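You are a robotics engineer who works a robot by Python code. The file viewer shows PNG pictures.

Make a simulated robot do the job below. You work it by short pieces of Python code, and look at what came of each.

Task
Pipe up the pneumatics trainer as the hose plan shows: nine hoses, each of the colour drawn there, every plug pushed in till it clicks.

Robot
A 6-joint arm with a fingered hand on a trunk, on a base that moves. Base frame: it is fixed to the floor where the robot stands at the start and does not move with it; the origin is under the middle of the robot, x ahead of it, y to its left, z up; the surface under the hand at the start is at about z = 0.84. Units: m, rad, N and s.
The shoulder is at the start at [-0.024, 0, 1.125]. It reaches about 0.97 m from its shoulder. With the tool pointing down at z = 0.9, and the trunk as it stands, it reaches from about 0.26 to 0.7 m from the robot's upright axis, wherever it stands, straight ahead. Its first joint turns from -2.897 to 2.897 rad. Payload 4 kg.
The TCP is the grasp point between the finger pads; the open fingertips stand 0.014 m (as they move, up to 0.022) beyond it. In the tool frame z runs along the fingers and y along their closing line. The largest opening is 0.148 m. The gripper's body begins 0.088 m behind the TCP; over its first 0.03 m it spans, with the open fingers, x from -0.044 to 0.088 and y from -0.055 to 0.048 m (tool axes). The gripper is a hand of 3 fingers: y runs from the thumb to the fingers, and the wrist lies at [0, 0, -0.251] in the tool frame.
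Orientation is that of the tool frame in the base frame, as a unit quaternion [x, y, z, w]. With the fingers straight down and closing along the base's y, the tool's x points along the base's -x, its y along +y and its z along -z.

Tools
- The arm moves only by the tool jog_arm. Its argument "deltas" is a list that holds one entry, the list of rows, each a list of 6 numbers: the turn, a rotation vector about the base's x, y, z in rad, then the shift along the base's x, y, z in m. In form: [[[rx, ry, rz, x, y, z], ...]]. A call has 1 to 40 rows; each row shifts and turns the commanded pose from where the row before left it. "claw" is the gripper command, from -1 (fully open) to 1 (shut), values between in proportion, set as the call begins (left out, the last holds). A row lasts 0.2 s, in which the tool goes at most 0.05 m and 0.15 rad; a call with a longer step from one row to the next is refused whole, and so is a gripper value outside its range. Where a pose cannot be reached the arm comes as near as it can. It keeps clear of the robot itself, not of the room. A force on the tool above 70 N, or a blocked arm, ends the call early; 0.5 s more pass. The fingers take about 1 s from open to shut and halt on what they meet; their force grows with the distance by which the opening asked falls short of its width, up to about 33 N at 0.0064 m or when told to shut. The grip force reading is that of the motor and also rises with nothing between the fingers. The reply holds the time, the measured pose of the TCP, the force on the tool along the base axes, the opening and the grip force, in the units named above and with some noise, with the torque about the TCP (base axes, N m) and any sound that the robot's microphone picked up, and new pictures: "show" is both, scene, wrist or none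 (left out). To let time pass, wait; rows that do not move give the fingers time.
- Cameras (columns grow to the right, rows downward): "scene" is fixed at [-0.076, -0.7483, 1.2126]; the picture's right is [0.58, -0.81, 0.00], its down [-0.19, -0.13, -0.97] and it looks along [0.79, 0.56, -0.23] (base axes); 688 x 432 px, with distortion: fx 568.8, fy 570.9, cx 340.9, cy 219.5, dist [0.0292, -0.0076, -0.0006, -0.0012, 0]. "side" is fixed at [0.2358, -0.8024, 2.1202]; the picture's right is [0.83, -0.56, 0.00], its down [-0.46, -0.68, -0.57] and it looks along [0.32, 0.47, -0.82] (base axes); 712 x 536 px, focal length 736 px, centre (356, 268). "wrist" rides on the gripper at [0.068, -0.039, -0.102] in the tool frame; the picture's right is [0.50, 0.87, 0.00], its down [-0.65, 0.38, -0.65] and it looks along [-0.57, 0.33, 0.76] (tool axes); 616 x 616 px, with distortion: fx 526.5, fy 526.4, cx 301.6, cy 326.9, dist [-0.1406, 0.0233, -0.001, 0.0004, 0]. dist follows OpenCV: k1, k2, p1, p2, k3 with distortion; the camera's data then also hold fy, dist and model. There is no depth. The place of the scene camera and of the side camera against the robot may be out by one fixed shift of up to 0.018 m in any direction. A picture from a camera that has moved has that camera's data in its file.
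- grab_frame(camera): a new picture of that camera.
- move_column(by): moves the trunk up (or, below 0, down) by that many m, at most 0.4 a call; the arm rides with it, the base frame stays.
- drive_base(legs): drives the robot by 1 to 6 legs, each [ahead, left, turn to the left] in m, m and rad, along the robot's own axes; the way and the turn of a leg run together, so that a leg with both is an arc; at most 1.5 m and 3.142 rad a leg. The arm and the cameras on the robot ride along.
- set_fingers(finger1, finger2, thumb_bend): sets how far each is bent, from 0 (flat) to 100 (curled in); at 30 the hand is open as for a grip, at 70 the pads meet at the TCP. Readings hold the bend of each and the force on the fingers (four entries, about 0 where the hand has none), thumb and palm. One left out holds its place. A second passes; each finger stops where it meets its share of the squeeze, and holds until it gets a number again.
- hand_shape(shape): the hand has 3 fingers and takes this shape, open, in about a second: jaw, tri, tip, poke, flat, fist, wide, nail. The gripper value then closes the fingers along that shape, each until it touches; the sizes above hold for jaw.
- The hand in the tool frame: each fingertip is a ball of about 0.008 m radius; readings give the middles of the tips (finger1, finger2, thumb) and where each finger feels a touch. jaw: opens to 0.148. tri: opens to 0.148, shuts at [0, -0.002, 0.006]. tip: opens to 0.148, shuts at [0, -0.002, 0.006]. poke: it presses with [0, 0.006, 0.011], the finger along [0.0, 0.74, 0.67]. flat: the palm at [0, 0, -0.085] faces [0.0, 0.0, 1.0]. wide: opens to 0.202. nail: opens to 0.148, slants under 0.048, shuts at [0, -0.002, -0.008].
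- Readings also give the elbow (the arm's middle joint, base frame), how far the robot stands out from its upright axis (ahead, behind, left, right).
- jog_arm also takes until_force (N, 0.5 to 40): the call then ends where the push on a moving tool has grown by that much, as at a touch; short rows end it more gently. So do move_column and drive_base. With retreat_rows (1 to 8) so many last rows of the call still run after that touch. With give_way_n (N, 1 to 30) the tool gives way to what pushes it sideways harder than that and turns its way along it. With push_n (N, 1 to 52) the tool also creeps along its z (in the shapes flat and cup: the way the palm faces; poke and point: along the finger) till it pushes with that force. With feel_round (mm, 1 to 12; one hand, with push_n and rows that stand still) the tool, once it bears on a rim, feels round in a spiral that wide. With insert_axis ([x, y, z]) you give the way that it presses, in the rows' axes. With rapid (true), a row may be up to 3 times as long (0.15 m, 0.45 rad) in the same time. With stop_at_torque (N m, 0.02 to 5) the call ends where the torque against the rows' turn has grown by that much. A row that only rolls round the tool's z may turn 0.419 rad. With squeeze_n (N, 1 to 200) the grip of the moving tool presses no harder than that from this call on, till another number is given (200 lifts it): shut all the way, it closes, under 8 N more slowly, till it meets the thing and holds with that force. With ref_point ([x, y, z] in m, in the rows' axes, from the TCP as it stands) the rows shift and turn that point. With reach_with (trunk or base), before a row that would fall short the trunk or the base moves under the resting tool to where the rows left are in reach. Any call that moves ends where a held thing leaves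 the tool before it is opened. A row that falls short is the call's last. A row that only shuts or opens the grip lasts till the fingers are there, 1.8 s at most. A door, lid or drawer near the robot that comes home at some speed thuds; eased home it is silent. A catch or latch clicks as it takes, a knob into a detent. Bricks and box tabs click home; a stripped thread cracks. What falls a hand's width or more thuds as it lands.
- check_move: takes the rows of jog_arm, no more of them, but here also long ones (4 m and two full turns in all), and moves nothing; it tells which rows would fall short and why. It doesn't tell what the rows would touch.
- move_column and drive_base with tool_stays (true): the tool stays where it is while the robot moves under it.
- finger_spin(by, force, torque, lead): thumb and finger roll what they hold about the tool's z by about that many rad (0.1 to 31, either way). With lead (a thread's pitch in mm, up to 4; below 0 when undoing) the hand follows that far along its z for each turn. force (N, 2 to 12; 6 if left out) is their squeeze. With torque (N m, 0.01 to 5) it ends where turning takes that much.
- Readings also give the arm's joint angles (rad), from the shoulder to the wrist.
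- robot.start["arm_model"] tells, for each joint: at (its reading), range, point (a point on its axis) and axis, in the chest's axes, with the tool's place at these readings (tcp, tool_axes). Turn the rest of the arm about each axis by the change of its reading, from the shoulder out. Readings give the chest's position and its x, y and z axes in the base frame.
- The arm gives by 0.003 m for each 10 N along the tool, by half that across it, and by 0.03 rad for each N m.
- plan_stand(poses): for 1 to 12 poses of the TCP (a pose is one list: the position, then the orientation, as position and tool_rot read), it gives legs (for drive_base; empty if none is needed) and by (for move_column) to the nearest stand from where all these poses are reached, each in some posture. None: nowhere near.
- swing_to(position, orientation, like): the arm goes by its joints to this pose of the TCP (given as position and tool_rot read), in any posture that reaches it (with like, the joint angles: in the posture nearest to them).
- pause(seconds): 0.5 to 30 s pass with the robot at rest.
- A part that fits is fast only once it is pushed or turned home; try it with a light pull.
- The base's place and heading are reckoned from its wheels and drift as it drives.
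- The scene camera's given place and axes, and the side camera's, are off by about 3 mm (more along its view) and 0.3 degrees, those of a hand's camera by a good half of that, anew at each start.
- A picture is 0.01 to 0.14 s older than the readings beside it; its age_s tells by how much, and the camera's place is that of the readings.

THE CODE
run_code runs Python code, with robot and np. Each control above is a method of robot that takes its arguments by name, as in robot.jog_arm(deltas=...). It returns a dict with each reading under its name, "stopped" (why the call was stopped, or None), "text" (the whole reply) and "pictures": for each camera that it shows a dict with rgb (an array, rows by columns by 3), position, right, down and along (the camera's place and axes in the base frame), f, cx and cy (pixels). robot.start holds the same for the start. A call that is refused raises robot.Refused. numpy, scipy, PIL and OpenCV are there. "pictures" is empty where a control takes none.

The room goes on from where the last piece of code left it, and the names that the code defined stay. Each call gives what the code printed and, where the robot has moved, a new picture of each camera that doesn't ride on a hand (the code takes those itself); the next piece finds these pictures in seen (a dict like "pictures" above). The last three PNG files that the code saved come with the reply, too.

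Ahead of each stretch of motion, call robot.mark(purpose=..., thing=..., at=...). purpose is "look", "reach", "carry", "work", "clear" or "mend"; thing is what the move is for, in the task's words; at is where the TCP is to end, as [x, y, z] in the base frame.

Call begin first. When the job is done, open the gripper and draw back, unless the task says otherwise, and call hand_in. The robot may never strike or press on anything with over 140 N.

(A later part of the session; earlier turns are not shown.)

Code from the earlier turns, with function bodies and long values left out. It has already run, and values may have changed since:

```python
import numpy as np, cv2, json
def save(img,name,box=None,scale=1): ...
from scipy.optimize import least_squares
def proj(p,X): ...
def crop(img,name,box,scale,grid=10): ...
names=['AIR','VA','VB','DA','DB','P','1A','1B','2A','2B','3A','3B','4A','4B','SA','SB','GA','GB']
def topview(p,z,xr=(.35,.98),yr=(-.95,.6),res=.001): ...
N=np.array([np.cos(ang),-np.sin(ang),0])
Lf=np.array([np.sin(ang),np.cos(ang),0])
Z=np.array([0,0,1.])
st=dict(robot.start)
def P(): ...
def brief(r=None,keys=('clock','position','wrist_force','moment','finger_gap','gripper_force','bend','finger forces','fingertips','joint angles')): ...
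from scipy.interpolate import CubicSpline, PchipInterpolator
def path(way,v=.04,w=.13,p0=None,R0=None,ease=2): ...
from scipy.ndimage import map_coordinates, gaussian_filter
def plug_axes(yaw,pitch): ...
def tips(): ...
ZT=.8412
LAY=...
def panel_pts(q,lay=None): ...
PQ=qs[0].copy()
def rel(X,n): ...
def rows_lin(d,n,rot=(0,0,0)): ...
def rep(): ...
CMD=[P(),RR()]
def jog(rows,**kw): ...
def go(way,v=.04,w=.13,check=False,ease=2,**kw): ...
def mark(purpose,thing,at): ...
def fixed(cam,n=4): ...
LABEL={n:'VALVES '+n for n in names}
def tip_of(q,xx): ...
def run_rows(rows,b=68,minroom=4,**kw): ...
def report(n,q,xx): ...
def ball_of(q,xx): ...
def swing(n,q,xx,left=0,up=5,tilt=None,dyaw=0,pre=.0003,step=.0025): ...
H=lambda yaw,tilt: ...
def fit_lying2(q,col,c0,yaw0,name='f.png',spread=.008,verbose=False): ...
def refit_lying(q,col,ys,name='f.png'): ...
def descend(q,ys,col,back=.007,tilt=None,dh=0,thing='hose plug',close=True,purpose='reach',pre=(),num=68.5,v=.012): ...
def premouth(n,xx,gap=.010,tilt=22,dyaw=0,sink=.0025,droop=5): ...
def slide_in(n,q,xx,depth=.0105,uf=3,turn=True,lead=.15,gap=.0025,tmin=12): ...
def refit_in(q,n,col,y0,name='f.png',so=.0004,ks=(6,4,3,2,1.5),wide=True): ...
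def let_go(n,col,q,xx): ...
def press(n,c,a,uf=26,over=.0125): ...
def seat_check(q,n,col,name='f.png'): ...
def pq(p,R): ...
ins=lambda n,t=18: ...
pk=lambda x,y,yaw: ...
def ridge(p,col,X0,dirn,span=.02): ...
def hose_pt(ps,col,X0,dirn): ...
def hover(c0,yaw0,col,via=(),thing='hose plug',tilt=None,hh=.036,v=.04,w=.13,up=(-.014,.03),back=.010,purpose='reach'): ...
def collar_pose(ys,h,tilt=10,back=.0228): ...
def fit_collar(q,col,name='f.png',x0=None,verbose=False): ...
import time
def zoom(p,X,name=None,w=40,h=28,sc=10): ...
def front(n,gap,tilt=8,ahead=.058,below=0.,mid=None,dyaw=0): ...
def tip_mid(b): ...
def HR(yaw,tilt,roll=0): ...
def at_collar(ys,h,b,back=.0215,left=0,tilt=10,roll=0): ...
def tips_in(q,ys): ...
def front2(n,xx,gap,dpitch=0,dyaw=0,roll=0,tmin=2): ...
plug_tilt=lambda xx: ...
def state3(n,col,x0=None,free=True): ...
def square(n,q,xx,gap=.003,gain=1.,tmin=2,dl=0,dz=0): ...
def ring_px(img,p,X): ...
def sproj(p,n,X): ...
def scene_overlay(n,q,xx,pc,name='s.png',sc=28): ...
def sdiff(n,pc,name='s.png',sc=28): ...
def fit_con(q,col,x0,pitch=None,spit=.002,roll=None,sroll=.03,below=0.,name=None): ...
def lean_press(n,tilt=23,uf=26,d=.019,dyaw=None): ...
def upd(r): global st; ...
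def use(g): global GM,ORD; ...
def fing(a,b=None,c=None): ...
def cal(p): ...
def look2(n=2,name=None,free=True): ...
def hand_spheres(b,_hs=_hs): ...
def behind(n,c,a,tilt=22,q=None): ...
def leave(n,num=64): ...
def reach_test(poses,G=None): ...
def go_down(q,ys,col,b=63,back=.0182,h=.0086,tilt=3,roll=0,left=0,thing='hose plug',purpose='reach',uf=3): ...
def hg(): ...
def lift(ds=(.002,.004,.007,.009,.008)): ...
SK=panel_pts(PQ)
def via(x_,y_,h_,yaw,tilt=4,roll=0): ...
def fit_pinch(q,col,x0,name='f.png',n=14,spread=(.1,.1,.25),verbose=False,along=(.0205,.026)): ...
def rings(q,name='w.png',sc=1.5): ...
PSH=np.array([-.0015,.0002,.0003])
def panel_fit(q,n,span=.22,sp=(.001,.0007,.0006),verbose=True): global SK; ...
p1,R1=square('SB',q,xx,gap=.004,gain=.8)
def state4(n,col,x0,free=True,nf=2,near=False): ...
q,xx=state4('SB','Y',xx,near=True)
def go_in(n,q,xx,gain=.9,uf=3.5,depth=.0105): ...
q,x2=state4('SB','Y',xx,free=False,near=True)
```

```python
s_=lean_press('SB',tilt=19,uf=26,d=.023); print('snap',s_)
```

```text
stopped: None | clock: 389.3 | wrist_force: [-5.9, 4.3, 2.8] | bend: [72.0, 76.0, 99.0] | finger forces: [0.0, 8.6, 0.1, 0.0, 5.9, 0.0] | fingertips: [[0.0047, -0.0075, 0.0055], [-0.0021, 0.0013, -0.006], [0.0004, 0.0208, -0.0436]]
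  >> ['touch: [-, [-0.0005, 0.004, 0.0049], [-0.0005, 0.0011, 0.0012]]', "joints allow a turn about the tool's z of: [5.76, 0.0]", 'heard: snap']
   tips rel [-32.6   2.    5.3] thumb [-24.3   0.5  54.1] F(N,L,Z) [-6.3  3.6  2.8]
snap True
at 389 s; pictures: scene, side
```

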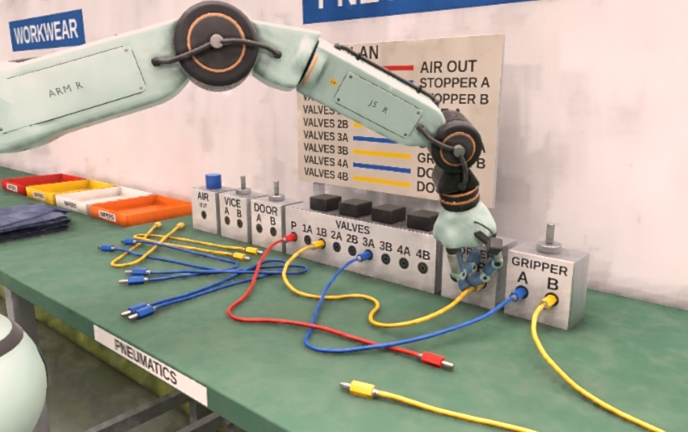

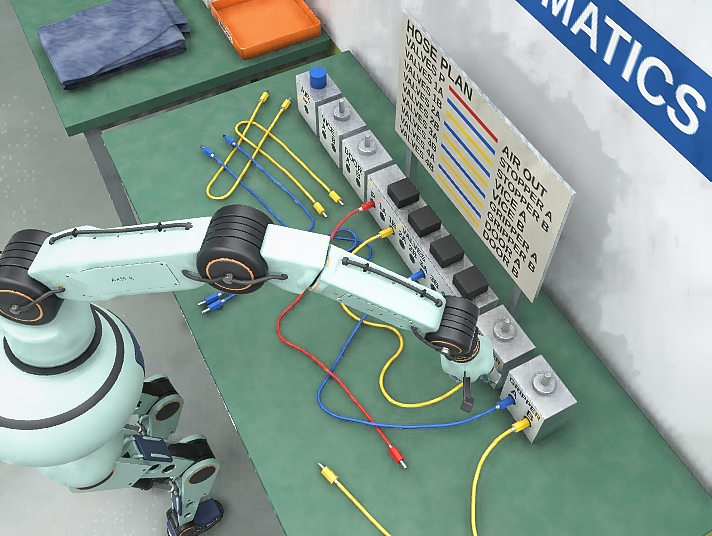

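```python
mark('clear','plug in '+LABEL['SB'],CMD[0]-N*.018)
r=jog(rows_lin(-N*.016+Z*.002,3)); brief(keys=('clock','wrist_force','bend','finger forces','fingertips')); rep()
fing(62,60); brief(keys=('clock','wrist_force','bend','finger forces','fingertips')); rep()
q=look2(2); panel_fit(q,'SB'); seat_check(q,'SB','Y'); rings(q)
```

```text
stopped: stopped in row 3: the held thing left the tool; the commanded pose is now the measured one | clock: 390.2 | wrist_force: [-3.4, 3.9, 0.7] | bend: [72.0, 68.0, 99.0] | finger forces: [0.1, 0.0, 0.0, 0.0, 0.1, 0.0] | fingertips: [[0.0031, -0.0052, 0.0051], [-0.0049, 0.0021, -0.0026], [0.0004, 0.0208, -0.0436]]
  >> ["joints allow a turn about the tool's z of: [5.76, 0.0]", 'stopped in row 3: the held thing left the tool; the commanded pose is now the measured one']
   tips rel [-32.9   0.3   8.1] thumb [-26.8   1.2  57.8] F(N,L,Z) [-3.8  3.5  0.7]
stopped: None | clock: 391.5 | wrist_force: [0.2, -0.9, 0.6] | bend: [60.0, 61.0, 99.0] | finger forces: [0.1, 0.0, 0.0, 0.1, 0.1, 0.1] | fingertips: [[0.0229, 0.014, 0.0058], [-0.0163, 0.0094, -0.0011], [0.0004, 0.0208, -0.0436]]
  >> ['mean force: [-2.89, 1.75, -0.19]']
   tips rel [-18.8   2.7  12. ] thumb [-25.6  -0.3  58.3] F(N,L,Z) [ 0.3 -0.9  0.6]
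   ring arcs {'4B': 24, 'SB': 20, 'GA': 26} shift [-2.7  0.9 -0.6]
SB ring pts 30 shift [-0.1  0.1] DEPTH 16.01 [0.7 0.7 3.6] [-0.24  0.03] fit 0.09 70
at 392 s; pictures: scene, side, f.png, w.png
```

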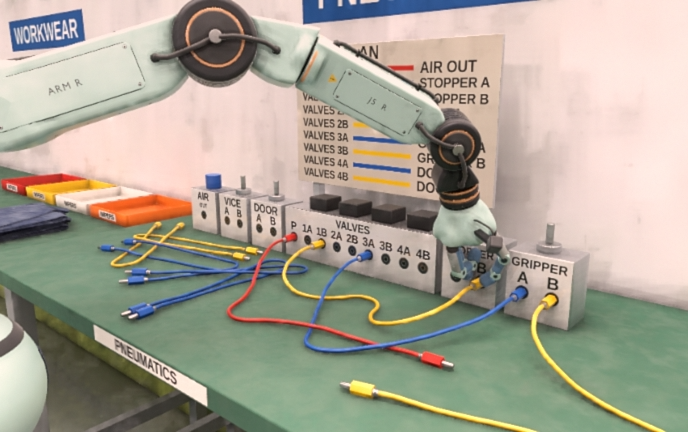

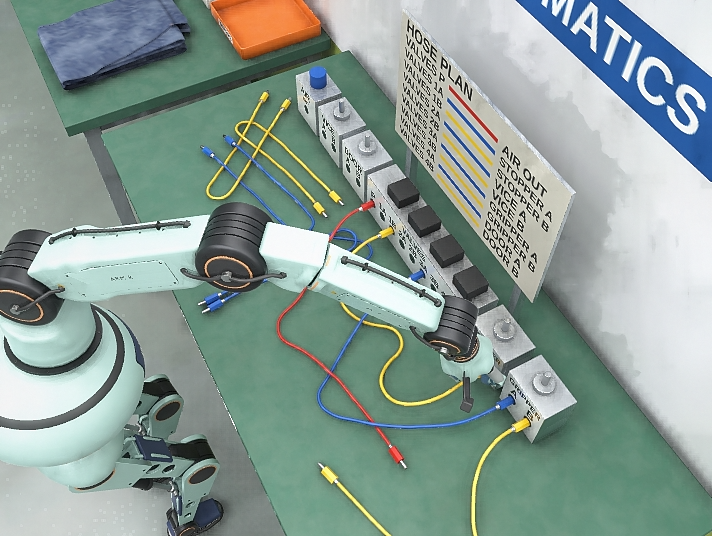

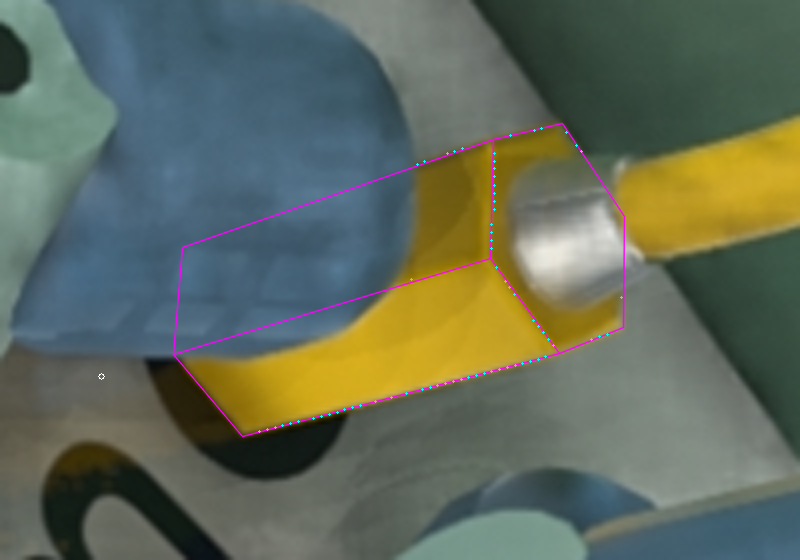

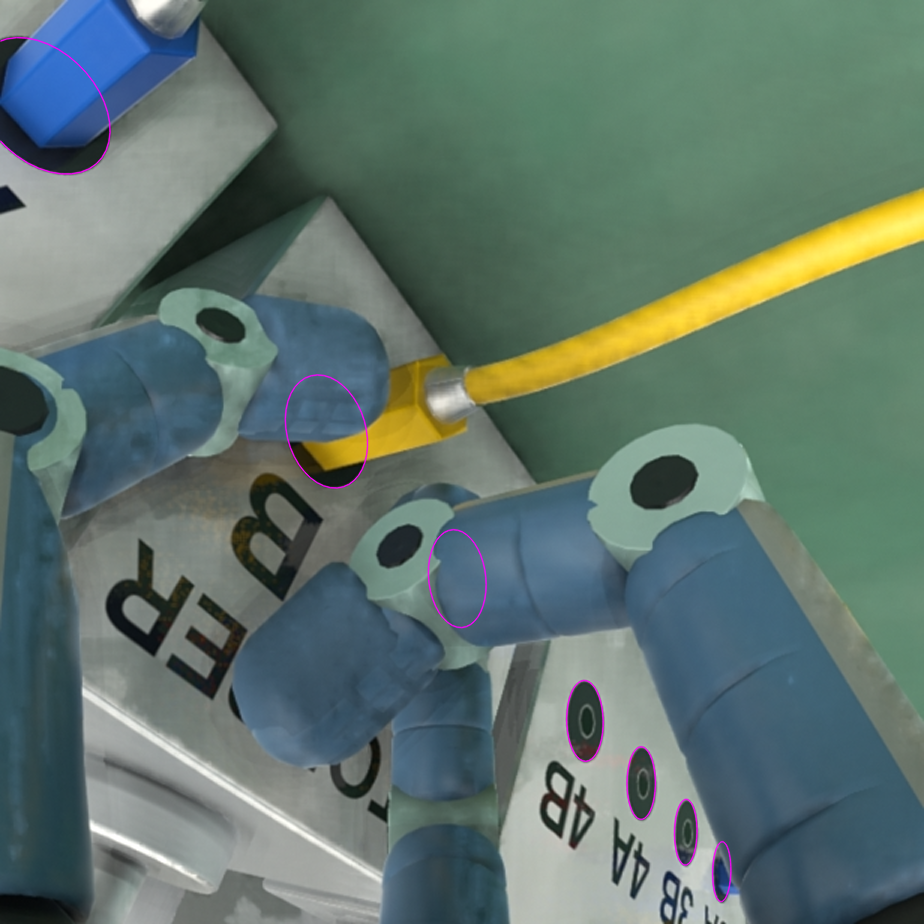

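```python
from scipy.optimize import minimize
from scipy.interpolate import splprep, splev
NS=40; HL=.60; DS=HL/NS; PLN=.036
def resample(pts,n=NS):
    tck,_=splprep(np.array(pts,float).T,s=0,k=min(3,len(pts)-1)); c=np.array(splev(np.linspace(0,1,800),tck)).T
    s=np.r_[0,np.cumsum(np.linalg.norm(np.diff(c,axis=0),axis=1))]; u=np.linspace(0,s[-1],n+1)
    return np.c_[np.interp(u,s,c[:,0]),np.interp(u,s,c[:,1])],s[-1]
class Rod:
    def __init__(s,pts,sign,fixedA=False,phi=1800,mem=.85,plug=.25):
        X,L=resample(pts); d=np.diff(X,axis=0); s.z=np.r_[X[0],np.unwrap(np.arctan2(d[:,1],d[:,0]))]; s.L=L
        k=np.exp(-((np.arange(1,NS)-NS/2)*DS/.045)**4); s.k0=sign*mem*np.pi*k/k.sum(); s.phi=phi; s.plug=plug
        s.A=(X[0].copy(),s.z[2]) if fixedA else None; s.B=None
    def X(s,z=None):
        z=s.z if z is None else z; return z[:2]+np.r_[[[0,0]],np.cumsum(DS*np.c_[np.cos(z[2:]),np.sin(z[2:])],0)]
    def step(s,A=None,B=None):
        """A, B: (point, heading of the hose from end A to end B) of a held or plugged end"""
        A=A or s.A; B=B or s.B; X0=s.X(); w=np.full(NS+1,s.phi*DS); sa=np.arange(NS+1)*DS
        for E,ss,i in ((A,sa,0),(B,sa[::-1],-1)):
            if E is None: w[i]+=s.phi*s.plug*.3
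            else: w*=np.clip((ss-.10)/.05,0,1)
        def f(v):
            z=s.z+v*np.r_[.01,.01,np.full(NS,.1)]; X=s.X(z); th=z[2:]; k=np.diff(th)-s.k0; E=.5*k@k/DS; g=np.zeros(NS); g[1:]+=k/DS; g[:-1]-=k/DS
            D=X-X0; r=np.sqrt((D**2).sum(1)+4e-8); E+=w@r; F=D*(w/r)[:,None]
            for C,i in ((A,0),(B,-1)):
                if C is not None:
                    e=X[i]-C[0]; E+=1e6*e@e; F[i]+=2e6*e
                    if C[1] is not None: e=th[i]-C[1]; E+=100*e*e; g[i]+=200*e
            S=np.cumsum(F[::-1],0)[::-1]; g+=DS*(-np.sin(th)*S[1:,0]+np.cos(th)*S[1:,1])
            return E,np.r_[S[0]*.01,g*.1]
        o=minimize(f,np.zeros(NS+2),jac=True,method='BFGS',options=dict(maxiter=220,gtol=2e-2)); s.z=s.z+o.x*np.r_[.01,.01,np.full(NS,.1)]
    def carry(s,end,way,plug_in=True,st_=.015):
        """way: (x,y,plug yaw in degrees, continuous from the start)"""
        X=s.X(); i=0 if end=='A' else -1; h0=s.z[2:][i]; y0=h0+(np.pi if end=='A' else 0); y0d=np.degrees(y0); y0d-=360*np.round((y0d-way[0][2])/360)
        W_=np.array([[*X[i],y0d]]+list(way),float); t=np.r_[0,np.cumsum(np.maximum(np.linalg.norm(np.diff(W_[:,:2],axis=0),axis=1),np.abs(np.diff(W_[:,2]))*.0015))]
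        out=[]
        for v in PchipInterpolator(t,W_)(np.linspace(0,t[-1],int(t[-1]/st_)+2)[1:]):
            C=(v[:2],h0+np.radians(v[2]-y0d)); s.step(**{end:C}); k=np.diff(s.z[2:])/DS; out.append((s.X(),k[i]))
        if plug_in: setattr(s,end,C)
        return out
def plot_rods(outs,name='a.png',bg=None,xr=(.38,.98),yr=(-.72,.62),every=8):
    im=np.full((int((xr[1]-xr[0])*1000),int((yr[1]-yr[0])*1000),3),235,np.uint8) if bg is None else bg.copy(); f=lambda X: np.round(np.c_[(yr[1]-X[:,1])*1000,(xr[1]-X[:,0])*1000]).astype(np.int32)
    for out,col in outs:
        for j,(X,k) in enumerate(out):
            last=j==len(out)-1
            if j%every==0 or last:
                e=lambda a_,b_: a_+(a_-b_)/DS*.052; Y=np.r_[[e(X[0],X[1])],X,[e(X[-1],X[-2])]]
                cv2.polylines(im,[f(Y)],False,col,3 if last else 1,cv2.LINE_AA)
        print('end curvature: max',np.abs([k for _,k in out]).max().round(0),'last',out[-1][1].round(0))
    save(im,name)
t0=time.time()
Y3=[(.815,-.046),(.77,-.05),(.735,-.085),(.72,-.15),(.73,-.22),(.748,-.28),(.735,-.312),(.70,-.305),(.66,-.25),(.625,-.18),(.595,-.09),(.583,-.046)]
rod=Rod(Y3,-1,fixedA=True); print(rod.L); rod.step()
out=rod.carry('B',[(.52,-.085,130),(.455,-.17,165),(.43,-.28,200),(.445,-.39,232),(.50,-.47,270),(.59,-.475,315),(.68,-.428,345),(.745,-.408,354),(.773,-.411,354)])
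ps=fixed('side',2); BG=topview(ps,ZT+0.006,xr=(0.38,0.98),yr=(-0.72,0.62),res=0.001)
plot_rods([(out,(255,255,255))],bg=BG); print(time.time()-t0)
```

```text
0.6592787833238929
end curvature: max 9.0 last -1.0
5.612441778182983
at 392 s; pictures: a.png
```

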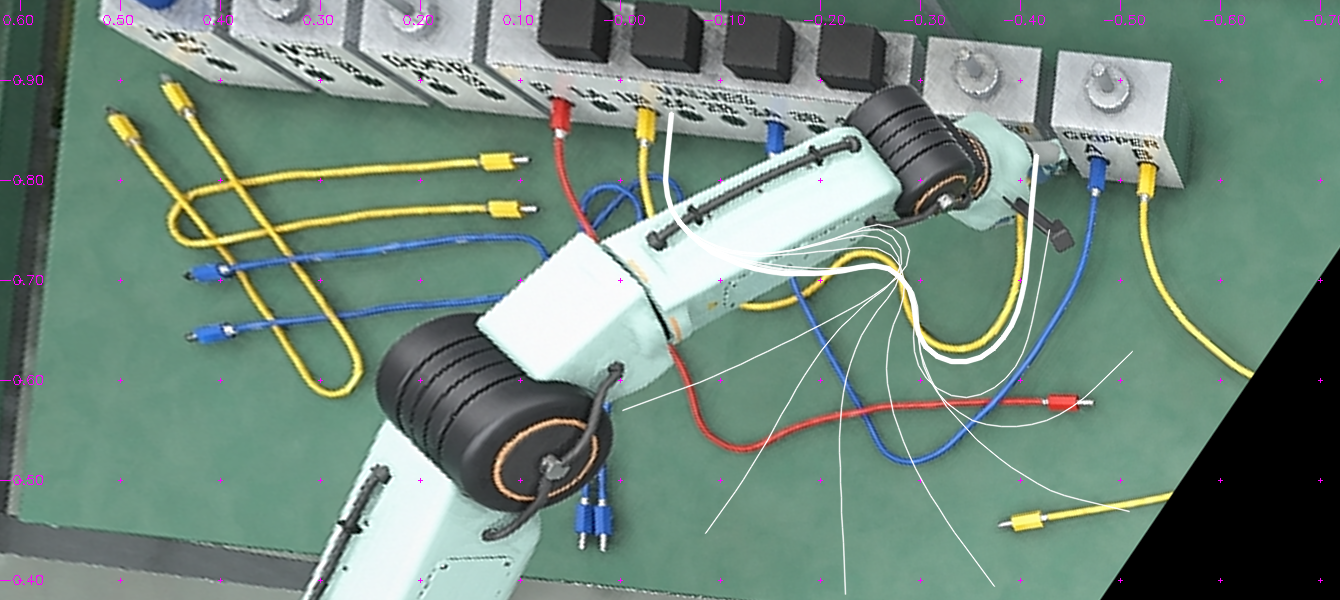

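```python
ps=fixed('side',16); pc=fixed('scene',16)
save(topview(ps,ZT+.006,xr=(.55,.92),yr=(.05,.55),res=.0004),'a.png')
crop(pc['rgb'],'s.png',(90,210,330,320),7,0)
crop(ps['rgb'],'b.png',(190,80,360,230),8,0);
```

```text
at 392 s; pictures: a.png, s.png, b.png
```

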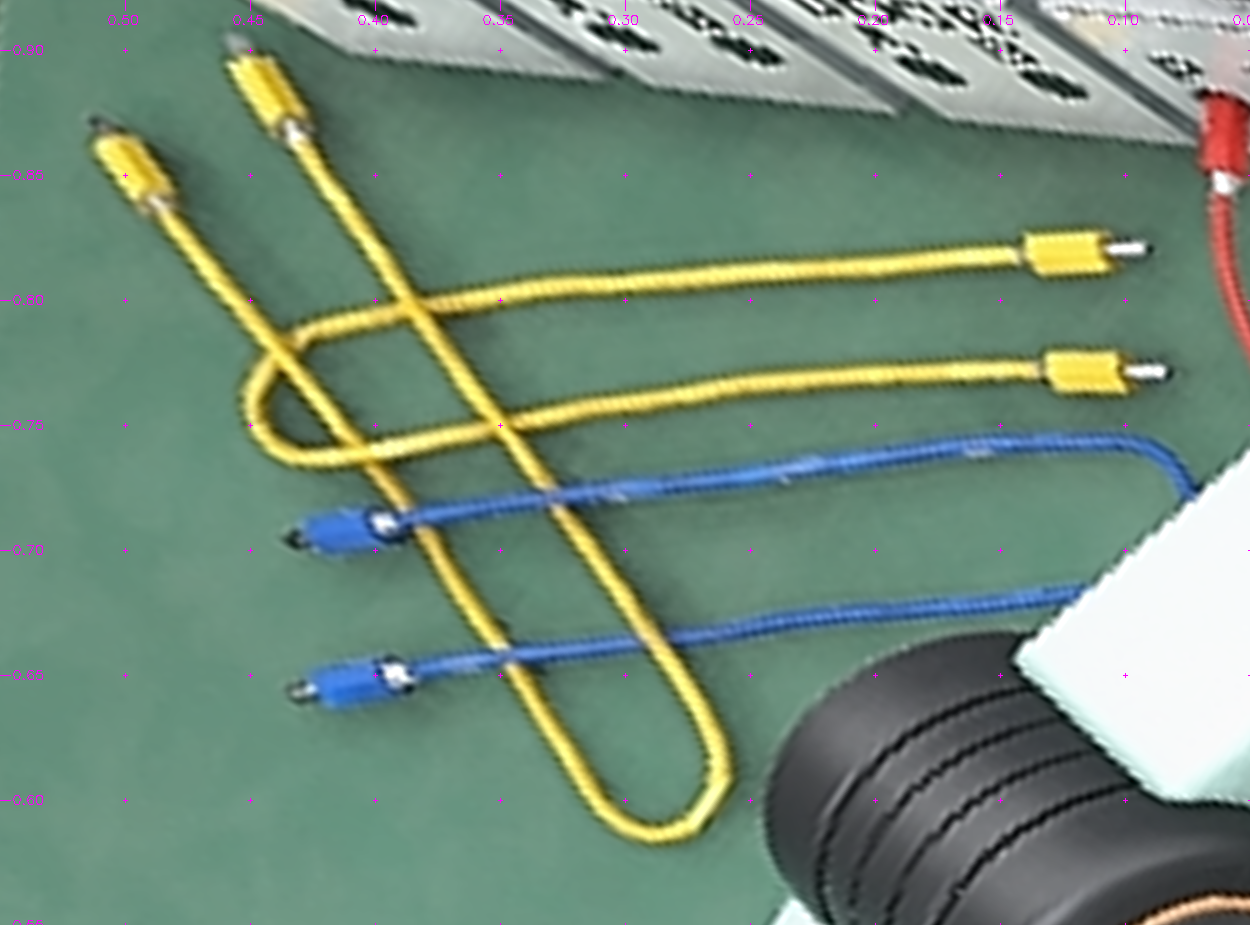

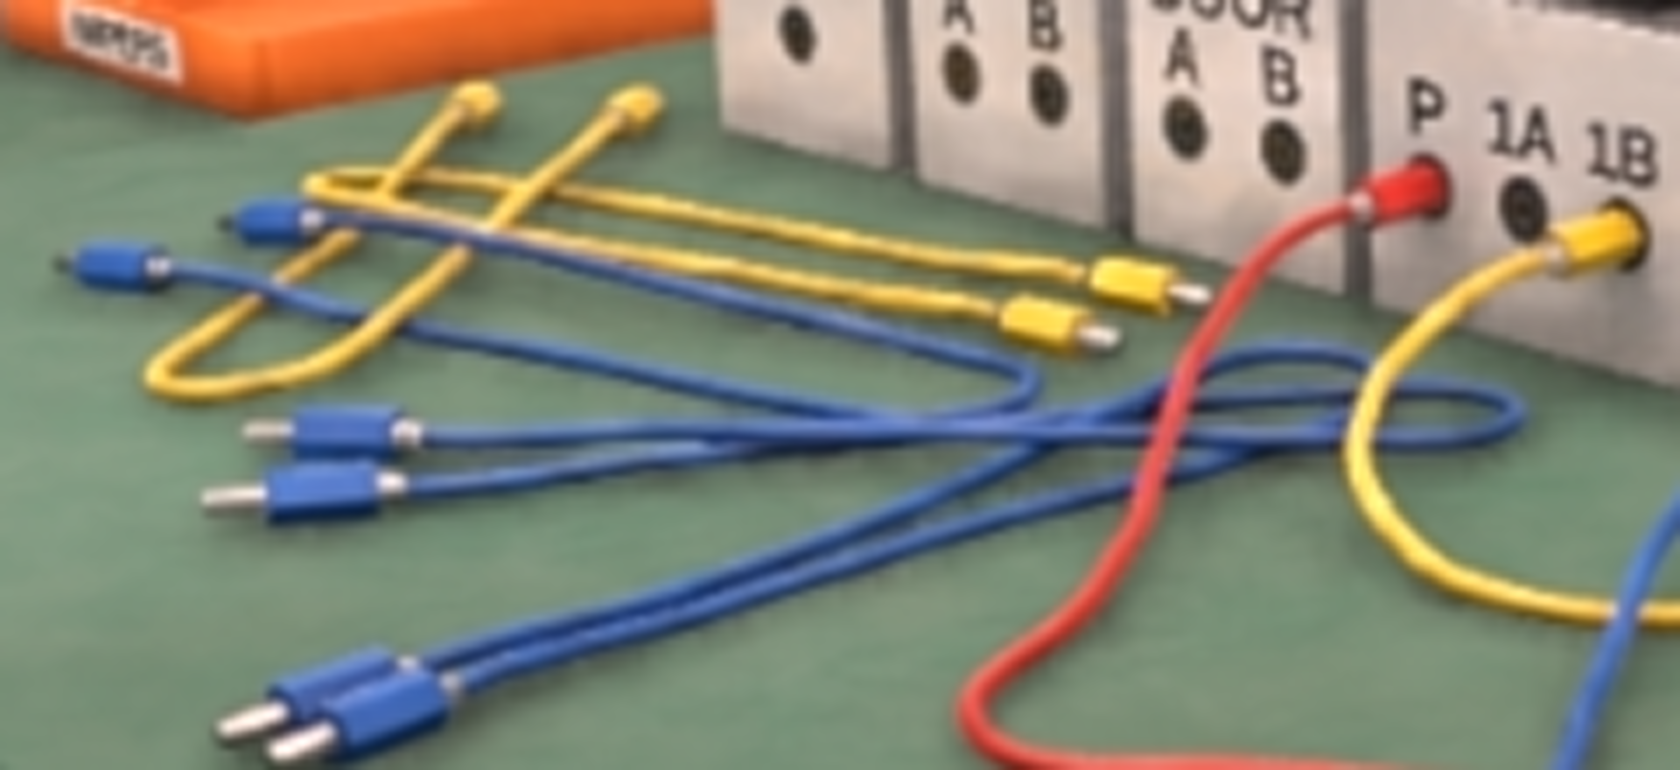

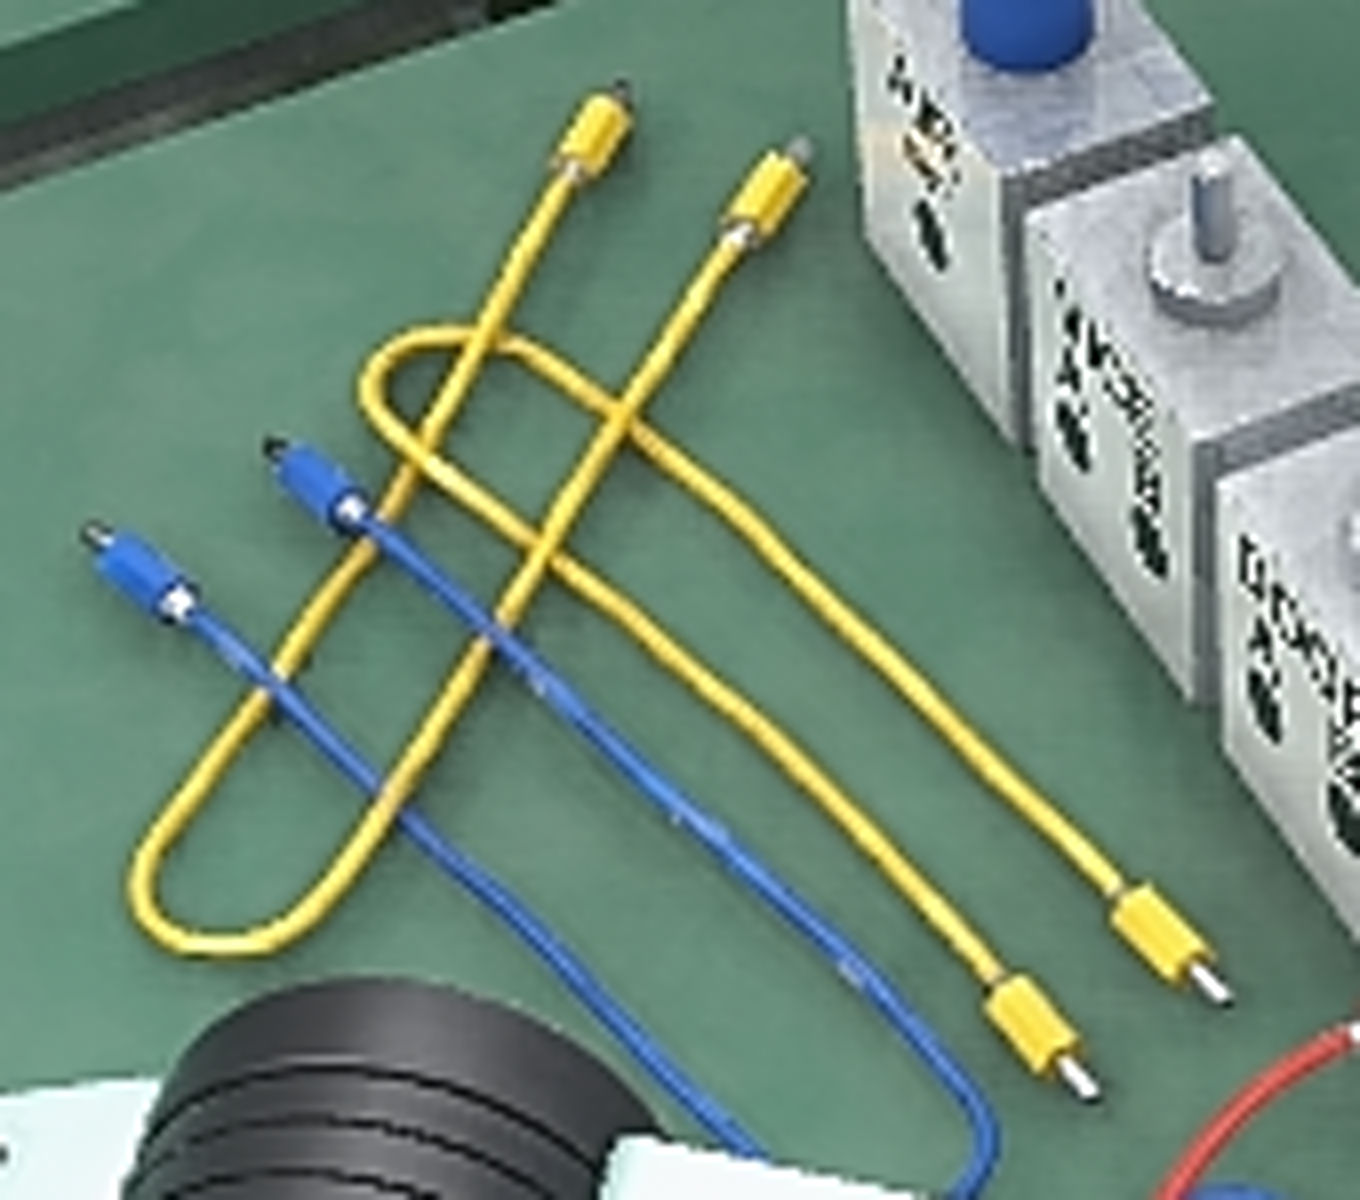

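```python
HL=.64; DS=HL/NS
def elastica(A,hA,B,hB,L,sk,sign,mem=1.,bulge=0.,n=36):
    ds=L/n; s=np.arange(1,n)*ds; k=np.exp(-((s-sk)/.045)**4); k0=sign*mem*np.pi*k/k.sum()
    def f(th):
        X=A+np.cumsum(ds*np.c_[np.cos(th),np.sin(th)],0); return np.r_[(np.diff(th)-k0)/ds**.5,(X[-1]-B)*2000,(th[0]-hA)*50,(th[-1]-hB)*50]
    o=least_squares(f,np.linspace(hA,hB,n)+bulge*np.sin(np.linspace(0,2*np.pi,n))); th=o.x
    return np.r_[[A],A+np.cumsum(ds*np.c_[np.cos(th),np.sin(th)],0)],np.diff(th)/ds
im=topview(seen['side'] if False else ps,ZT+0.006,xr=(0.38,0.98),yr=(-0.72,0.62),res=0.001)
f=lambda X: np.round(np.c_[(.62-X[:,1])*1000,(.98-X[:,0])*1000]).astype(np.int32)
for pts in ([(.59,.19),(.64,.11),(.70,0),(.755,-.052),(.79,-.052),(.802,-.028),(.785,.005),(.74,.04),(.65,.105),(.563,.152)],[(.455,.017),(.60,.012),(.70,-.005),(.76,-.018),(.79,-.003),(.785,.025),(.75,.036),(.65,.03),(.455,.036)],[(.59,.19),(.56,.23)],[(.563,.152),(.52,.178)],[(.68,.11),(.69,.08),(.72,.07),(.743,.1)]):
    cv2.polylines(im,[f(np.array(pts))],False,(40,80,255),5,cv2.LINE_AA)
A=np.array([.822,.038]); hA=np.radians(174)
for B,hB,sg,col in (([.55,.36],100,1,(255,0,0)),([.52,.34],110,1,(255,128,0)),([.49,.30],110,1,(255,255,255)),([.52,.34],100,-1,(255,0,255))):
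    X,k=elastica(A,hA,np.array(B),np.radians(hB),.49,.32,sg); e=X[-1]+.19*np.array([np.cos(np.radians(hB)),np.sin(np.radians(hB))])
    cv2.polylines(im,[f(np.r_[X,[e]])],False,col,2,cv2.LINE_AA); print(B,k[-1].round(0))
save(im,'a.png')
```

```text
[0.55, 0.36] -13.0
[0.52, 0.34] -12.0
[0.49, 0.3] -15.0
[0.52, 0.34] -2.0
at 392 s; pictures: a.png
```

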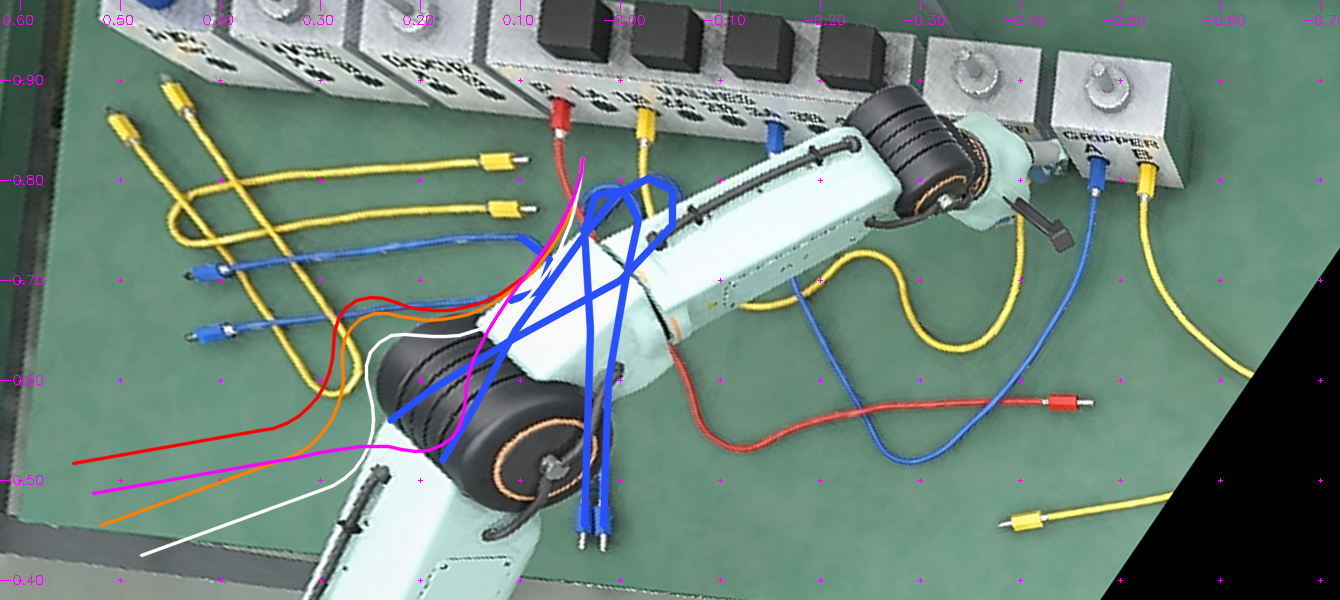

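```python
c0=np.array([.572,-.272,ZT+.007]); midM=np.array([.0018,.007,.003])
def pose_at(X,R,mid=None): return np.array(X,float)-R@(np.array(st['fingertips'])[:2].mean(0) if mid is None else mid),R
hov=pose_at(c0+Z*.028,HR(278,3,15),midM)
seq=[(CMD[0]-N*.02+Z*.025,CMD[1]),pose_at([.68,-.35,.93],HR(320,10,7),midM),hov]
test=seq+[pose_at([x_,y_,ZT+h_],HR(yw,5,rl),midM) for x_,y_,h_,yw,rl in ((.572,-.272,.008,278,15),(.57,-.21,.07,272,12),(.55,-.14,.17,250,10),(.51,-.02,.23,200,10),(.53,.17,.22,140,12),(.56,.33,.17,100,15),(.525,.315,.012,95,15))]
reach_test(test)
mark('reach','red hose',hov[0])
r=run_rows(path(seq,.035,.13,p0=CMD[0],R0=CMD[1]),b=61,minroom=0)
fing(66,64); brief(keys=('bend','fingertips'))
q=look2(2,'w.png'); pc=fixed('scene',4); ps=fixed('side',4)
dr=plug_axes(np.radians(278),0)[0]
for s in (-.015,0,.02): print(s,[np.round((hose_pt(pp,'R',c0+dr*s,dr)[0]-[0,0,ZT])*1e3,1) for pp in ([q,pc],[q,ps],[ps,pc])])
save(topview(q,ZT+.007,xr=(.52,.63),yr=(-.34,-.20),res=.0002),'a.png')
```

```text
every row is in reach
fingertips at the last pose, as now bent (base frame): [[0.539, 0.324, 0.899], [0.506, 0.318, 0.856], [0.545, 0.317, 0.852]]
14 rows, least room 13.9 every row is in reach
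stopped: None | clock: 394.7 | wrist_force: [-0.9, -0.2, 0.3] | bend: [62.0, 61.0, 99.0] | finger forces: [0.0, 0.1, 0.0, 0.0, 0.0, 0.0] | fingertips: [[0.0203, 0.0111, 0.0059], [-0.0164, 0.0102, 0.0004], [0.0004, 0.0208, -0.0436]] | joint angles: [0.798, 0.525, 0.0, 2.042, 0.801, 0.384, -2.164]
  >> ["joints allow a turn about the tool's z of: [5.061, -0.873]"]
stopped: None | bend: [66.0, 66.0, 99.0] | fingertips: [[0.0138, 0.0082, 0.0057], [-0.0102, 0.0063, 0.0005], [0.0004, 0.0208, -0.0436]]
  >> ['mean force: [0.07, 0.14, 0.06]']
-0.015 [array([ 569.8, -257.2,    9.4]), array([ 516.7, -264.6,   69.8]), array([ 534.1, -262.2,   27.4])]
0 [array([ 568.9, -272.4,   10.3]), array([ 575.5, -271.5,    4.3]), array([ 575.3, -271.5,    6.9])]
0.02 [array([ 677.2, -277.4,  -48.5]), array([ 559.4, -294. ,   60. ]), array([ 575.1, -291.8,    6.4])]
at 396 s; pictures: scene, side, w.png, a.png
```

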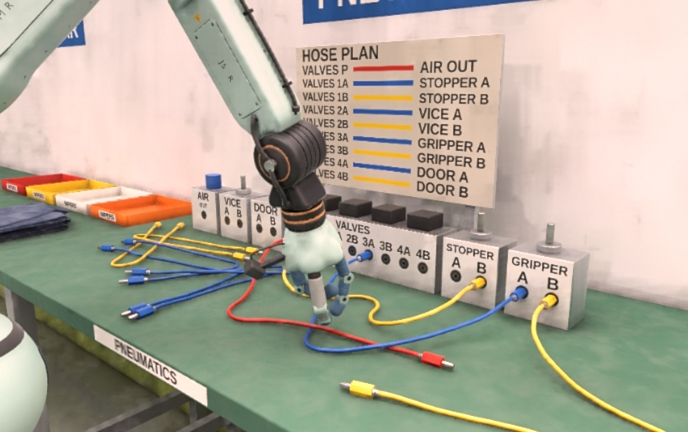

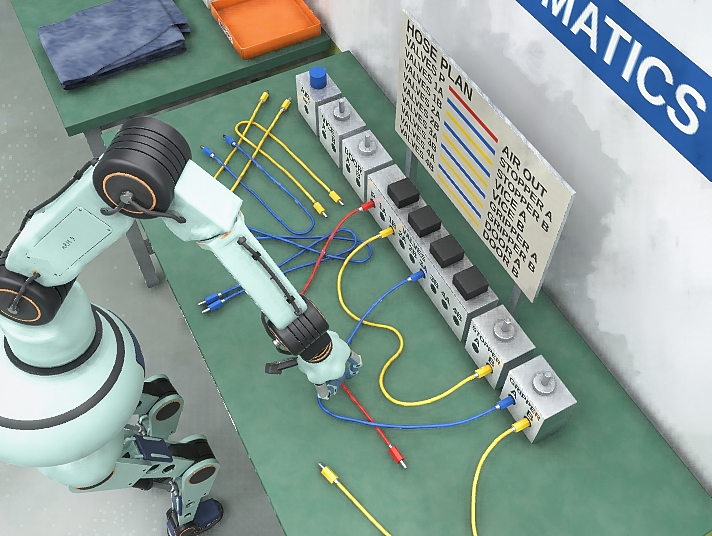

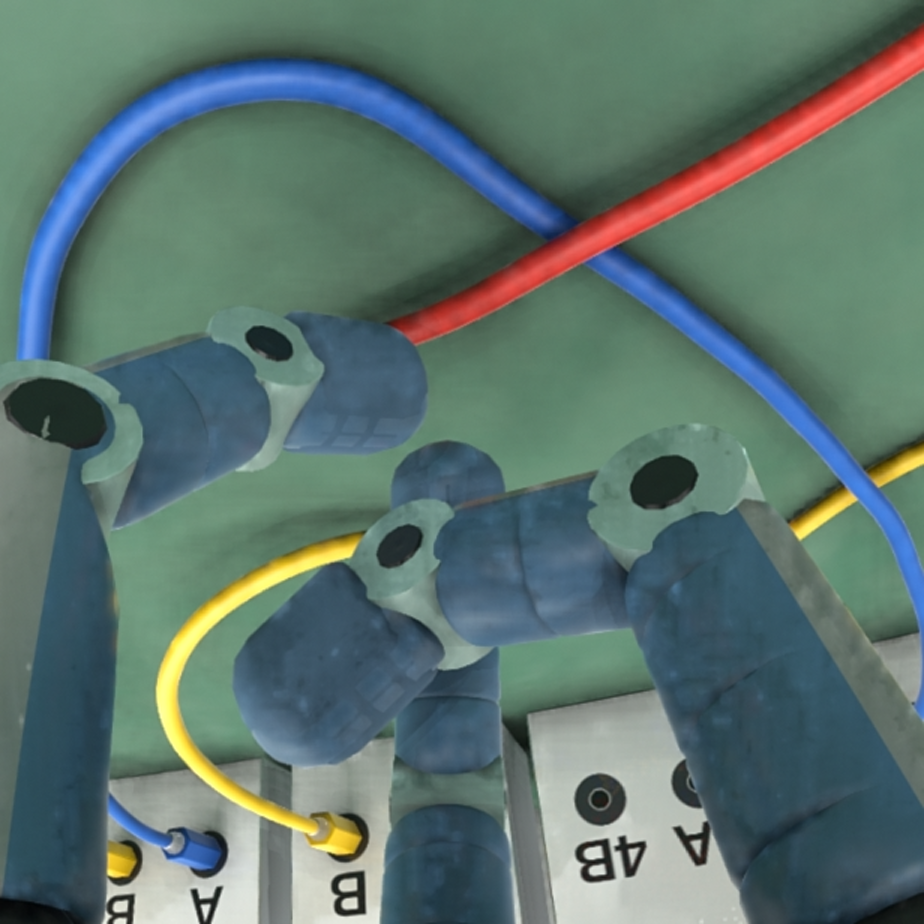

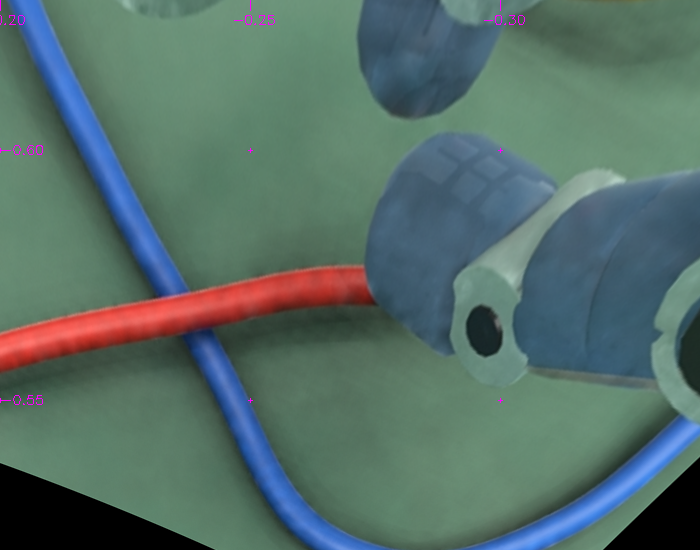

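```python
g,Rg=pose_at([.5715,-.2675,ZT+.0088],HR(276,3,13)); off=(CMD[0]-q['B'])*.4
mark('reach','red hose',g)
go([(g+off+Z*.01,Rg),(g+off,Rg)],v=.006,w=.05,until_force=3,ease=1); brief(keys=('clock','wrist_force','finger forces','bend','fingertips'))
q0=look2(2,free=False); print(((q0['B']+np.array(st['fingertips'])[:2]@q0['Rt'].T-[0,0,ZT])*1e3).round(1))
fing(73,70); brief(keys=('clock','wrist_force','bend','finger forces','fingertips')); print(hg())
mark('carry','red hose',P()+Z*.03); lift((.002,.004,.007,.009))
q=look2(2); save(np.hstack([crop(q0['rgb'],None,(100,130,500,400),2,0),crop(q['rgb'],None,(100,130,500,400),2,0)]),'w.png')
```

```text
stopped: stopped in row 6: the force on the tool changed by as much as was asked; the commanded pose now lies on the row's line, as far along as the tool got | clock: 397.7 | wrist_force: [0.6, -0.3, 0.7] | finger forces: [0.0, 0.0, 0.0, 0.0, 0.1, 0.0] | bend: [67.0, 66.0, 99.0] | fingertips: [[0.0118, 0.0078, 0.0051], [-0.0102, 0.0063, 0.0005], [0.0004, 0.0208, -0.0436]]
  >> ["joints allow a turn about the tool's z of: [5.061, -0.873]", "stopped in row 6: the force on the tool changed by as much as was asked; the commanded pose now lies on the row's line, as far along as the tool got"]
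[[ 583.3 -268.9    8.6]
 [ 560.8 -269.6    8. ]]
stopped: None | clock: 398.7 | wrist_force: [0.9, -0.6, 3.1] | bend: [68.0, 70.0, 99.0] | finger forces: [0.1, 2.4, 0.0, 0.0, 0.1, 0.1] | fingertips: [[0.0113, 0.0039, 0.0059], [-0.0053, 0.0032, 0.003], [0.0004, 0.0208, -0.0436]]
  >> ['mean force: [-0.23, -0.17, 1.85]', 'touch: [-, [-0.0108, 0.0029, 0.0161], -]']
8.4
stopped: None | clock: 399.9 | position: [0.5696, -0.2613, 0.8728] | wrist_force: [-0.3, -0.2, -0.1] | bend: [68.0, 70.0, 99.0] | finger forces: [0.1, 0.1, 0.1, 0.0, 0.1, 0.1] | fingertips: [[0.0106, 0.0047, 0.0067], [-0.0062, 0.0037, 0.0028], [0.0004, 0.0208, -0.0436]]
  >> ["joints allow a turn about the tool's z of: [5.061, -1.047]"]
half gap 8.6
at 400 s; pictures: scene, side, w.png
```

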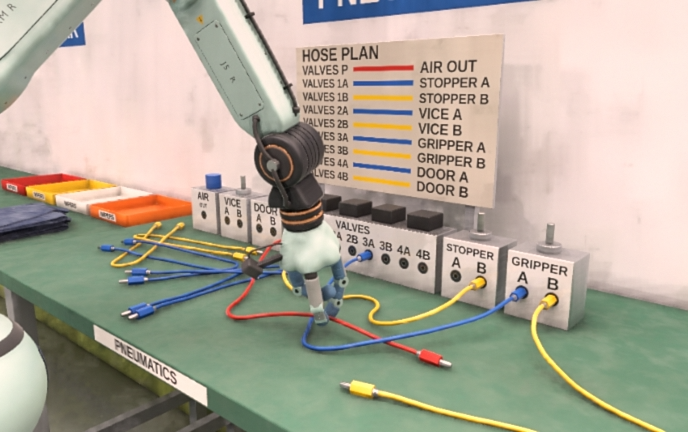

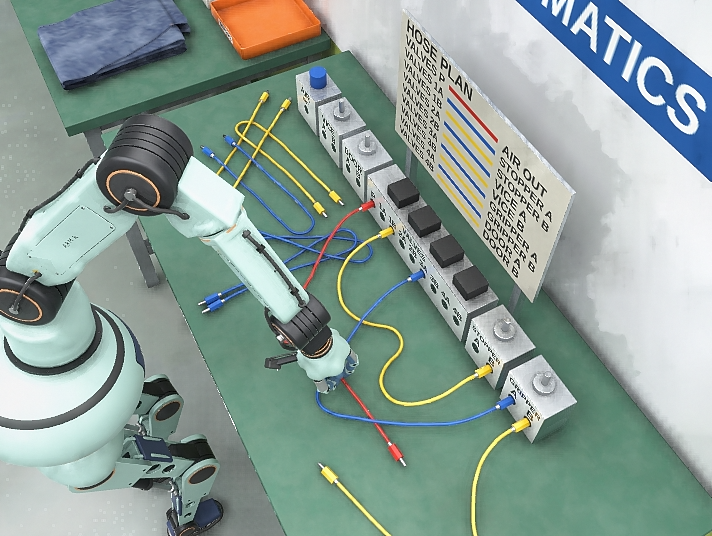

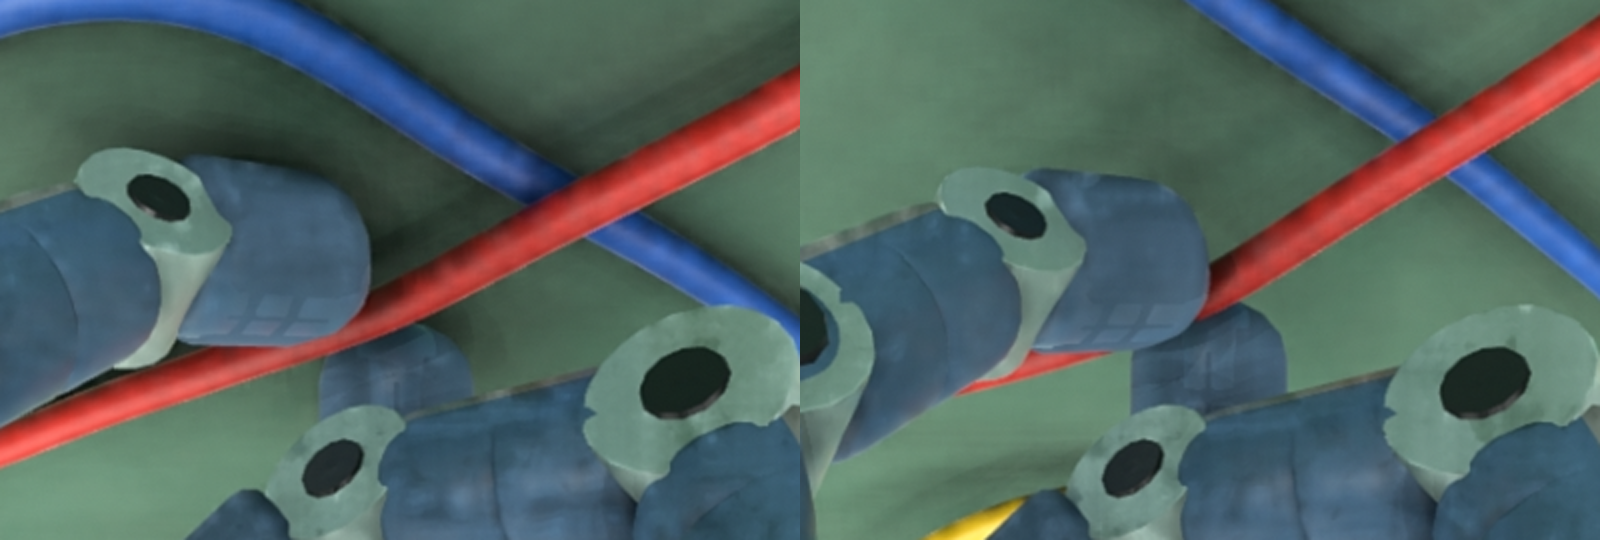

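```python
way=[via(.568,-.215,.05,275,3,13),via(.558,-.155,.085,268,3,12),via(.54,-.10,.16,250,4,10)]
mark('carry','red hose',way[-1][0])
r=run_rows(path(way,.018,.1,p0=CMD[0],R0=CMD[1]),b=69); print(hg())
```

```text
15 rows, least room 220.0 every row is in reach
stopped: None | clock: 403.2 | wrist_force: [-0.5, 0.2, 0.0] | bend: [68.0, 70.0, 99.0] | finger forces: [0.0, 0.0, 0.0, 0.1, 0.0, 0.0] | fingertips: [[0.0106, 0.0047, 0.0067], [-0.0062, 0.0037, 0.0028], [0.0004, 0.0208, -0.0436]] | joint angles: [0.377, -0.003, 0.0, 2.323, -0.035, 0.525, -0.496]
  >> ["joints allow a turn about the tool's z of: [3.491, -2.443]"]
8.6
at 403 s; pictures: scene, side
```

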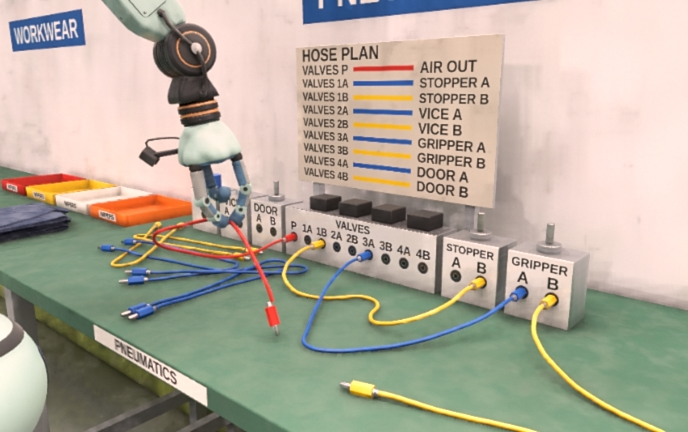

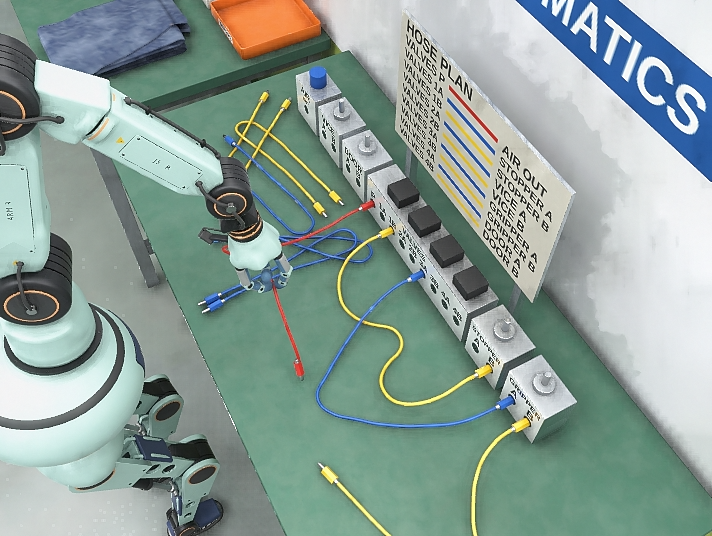

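```python
way=[via(.53,-.02,.205,208,4,10),via(.535,.13,.21,155,5,11),via(.55,.27,.20,115,5,13),via(.555,.345,.175,98,5,15)]
mark('carry','red hose',way[-1][0])
r=run_rows(path(way,.028,.115,p0=CMD[0],R0=CMD[1]),b=69); print(hg())
ps=fixed('side',2); pc=fixed('scene',2)
crop(ps['rgb'],'a.png',(100,60,420,330),4,20); crop(pc['rgb'],'s.png',(40,130,340,330),4,20);
```

```text
26 rows, least room 245.0 every row is in reach
stopped: None | clock: 409.7 | wrist_force: [-0.1, 0.5, -0.3] | bend: [68.0, 70.0, 99.0] | finger forces: [0.0, 0.1, 0.1, 0.1, 0.0, 0.0] | fingertips: [[0.0111, 0.0028, 0.0073], [-0.0062, 0.0037, 0.0028], [0.0004, 0.0208, -0.0436]] | joint angles: [-0.585, 0.4, 0.0, 1.689, 0.133, 1.143, 3.014]
  >> ["joints allow a turn about the tool's z of: [0.0, -5.934]"]
8.9
at 410 s; pictures: scene, side, a.png, s.png
```

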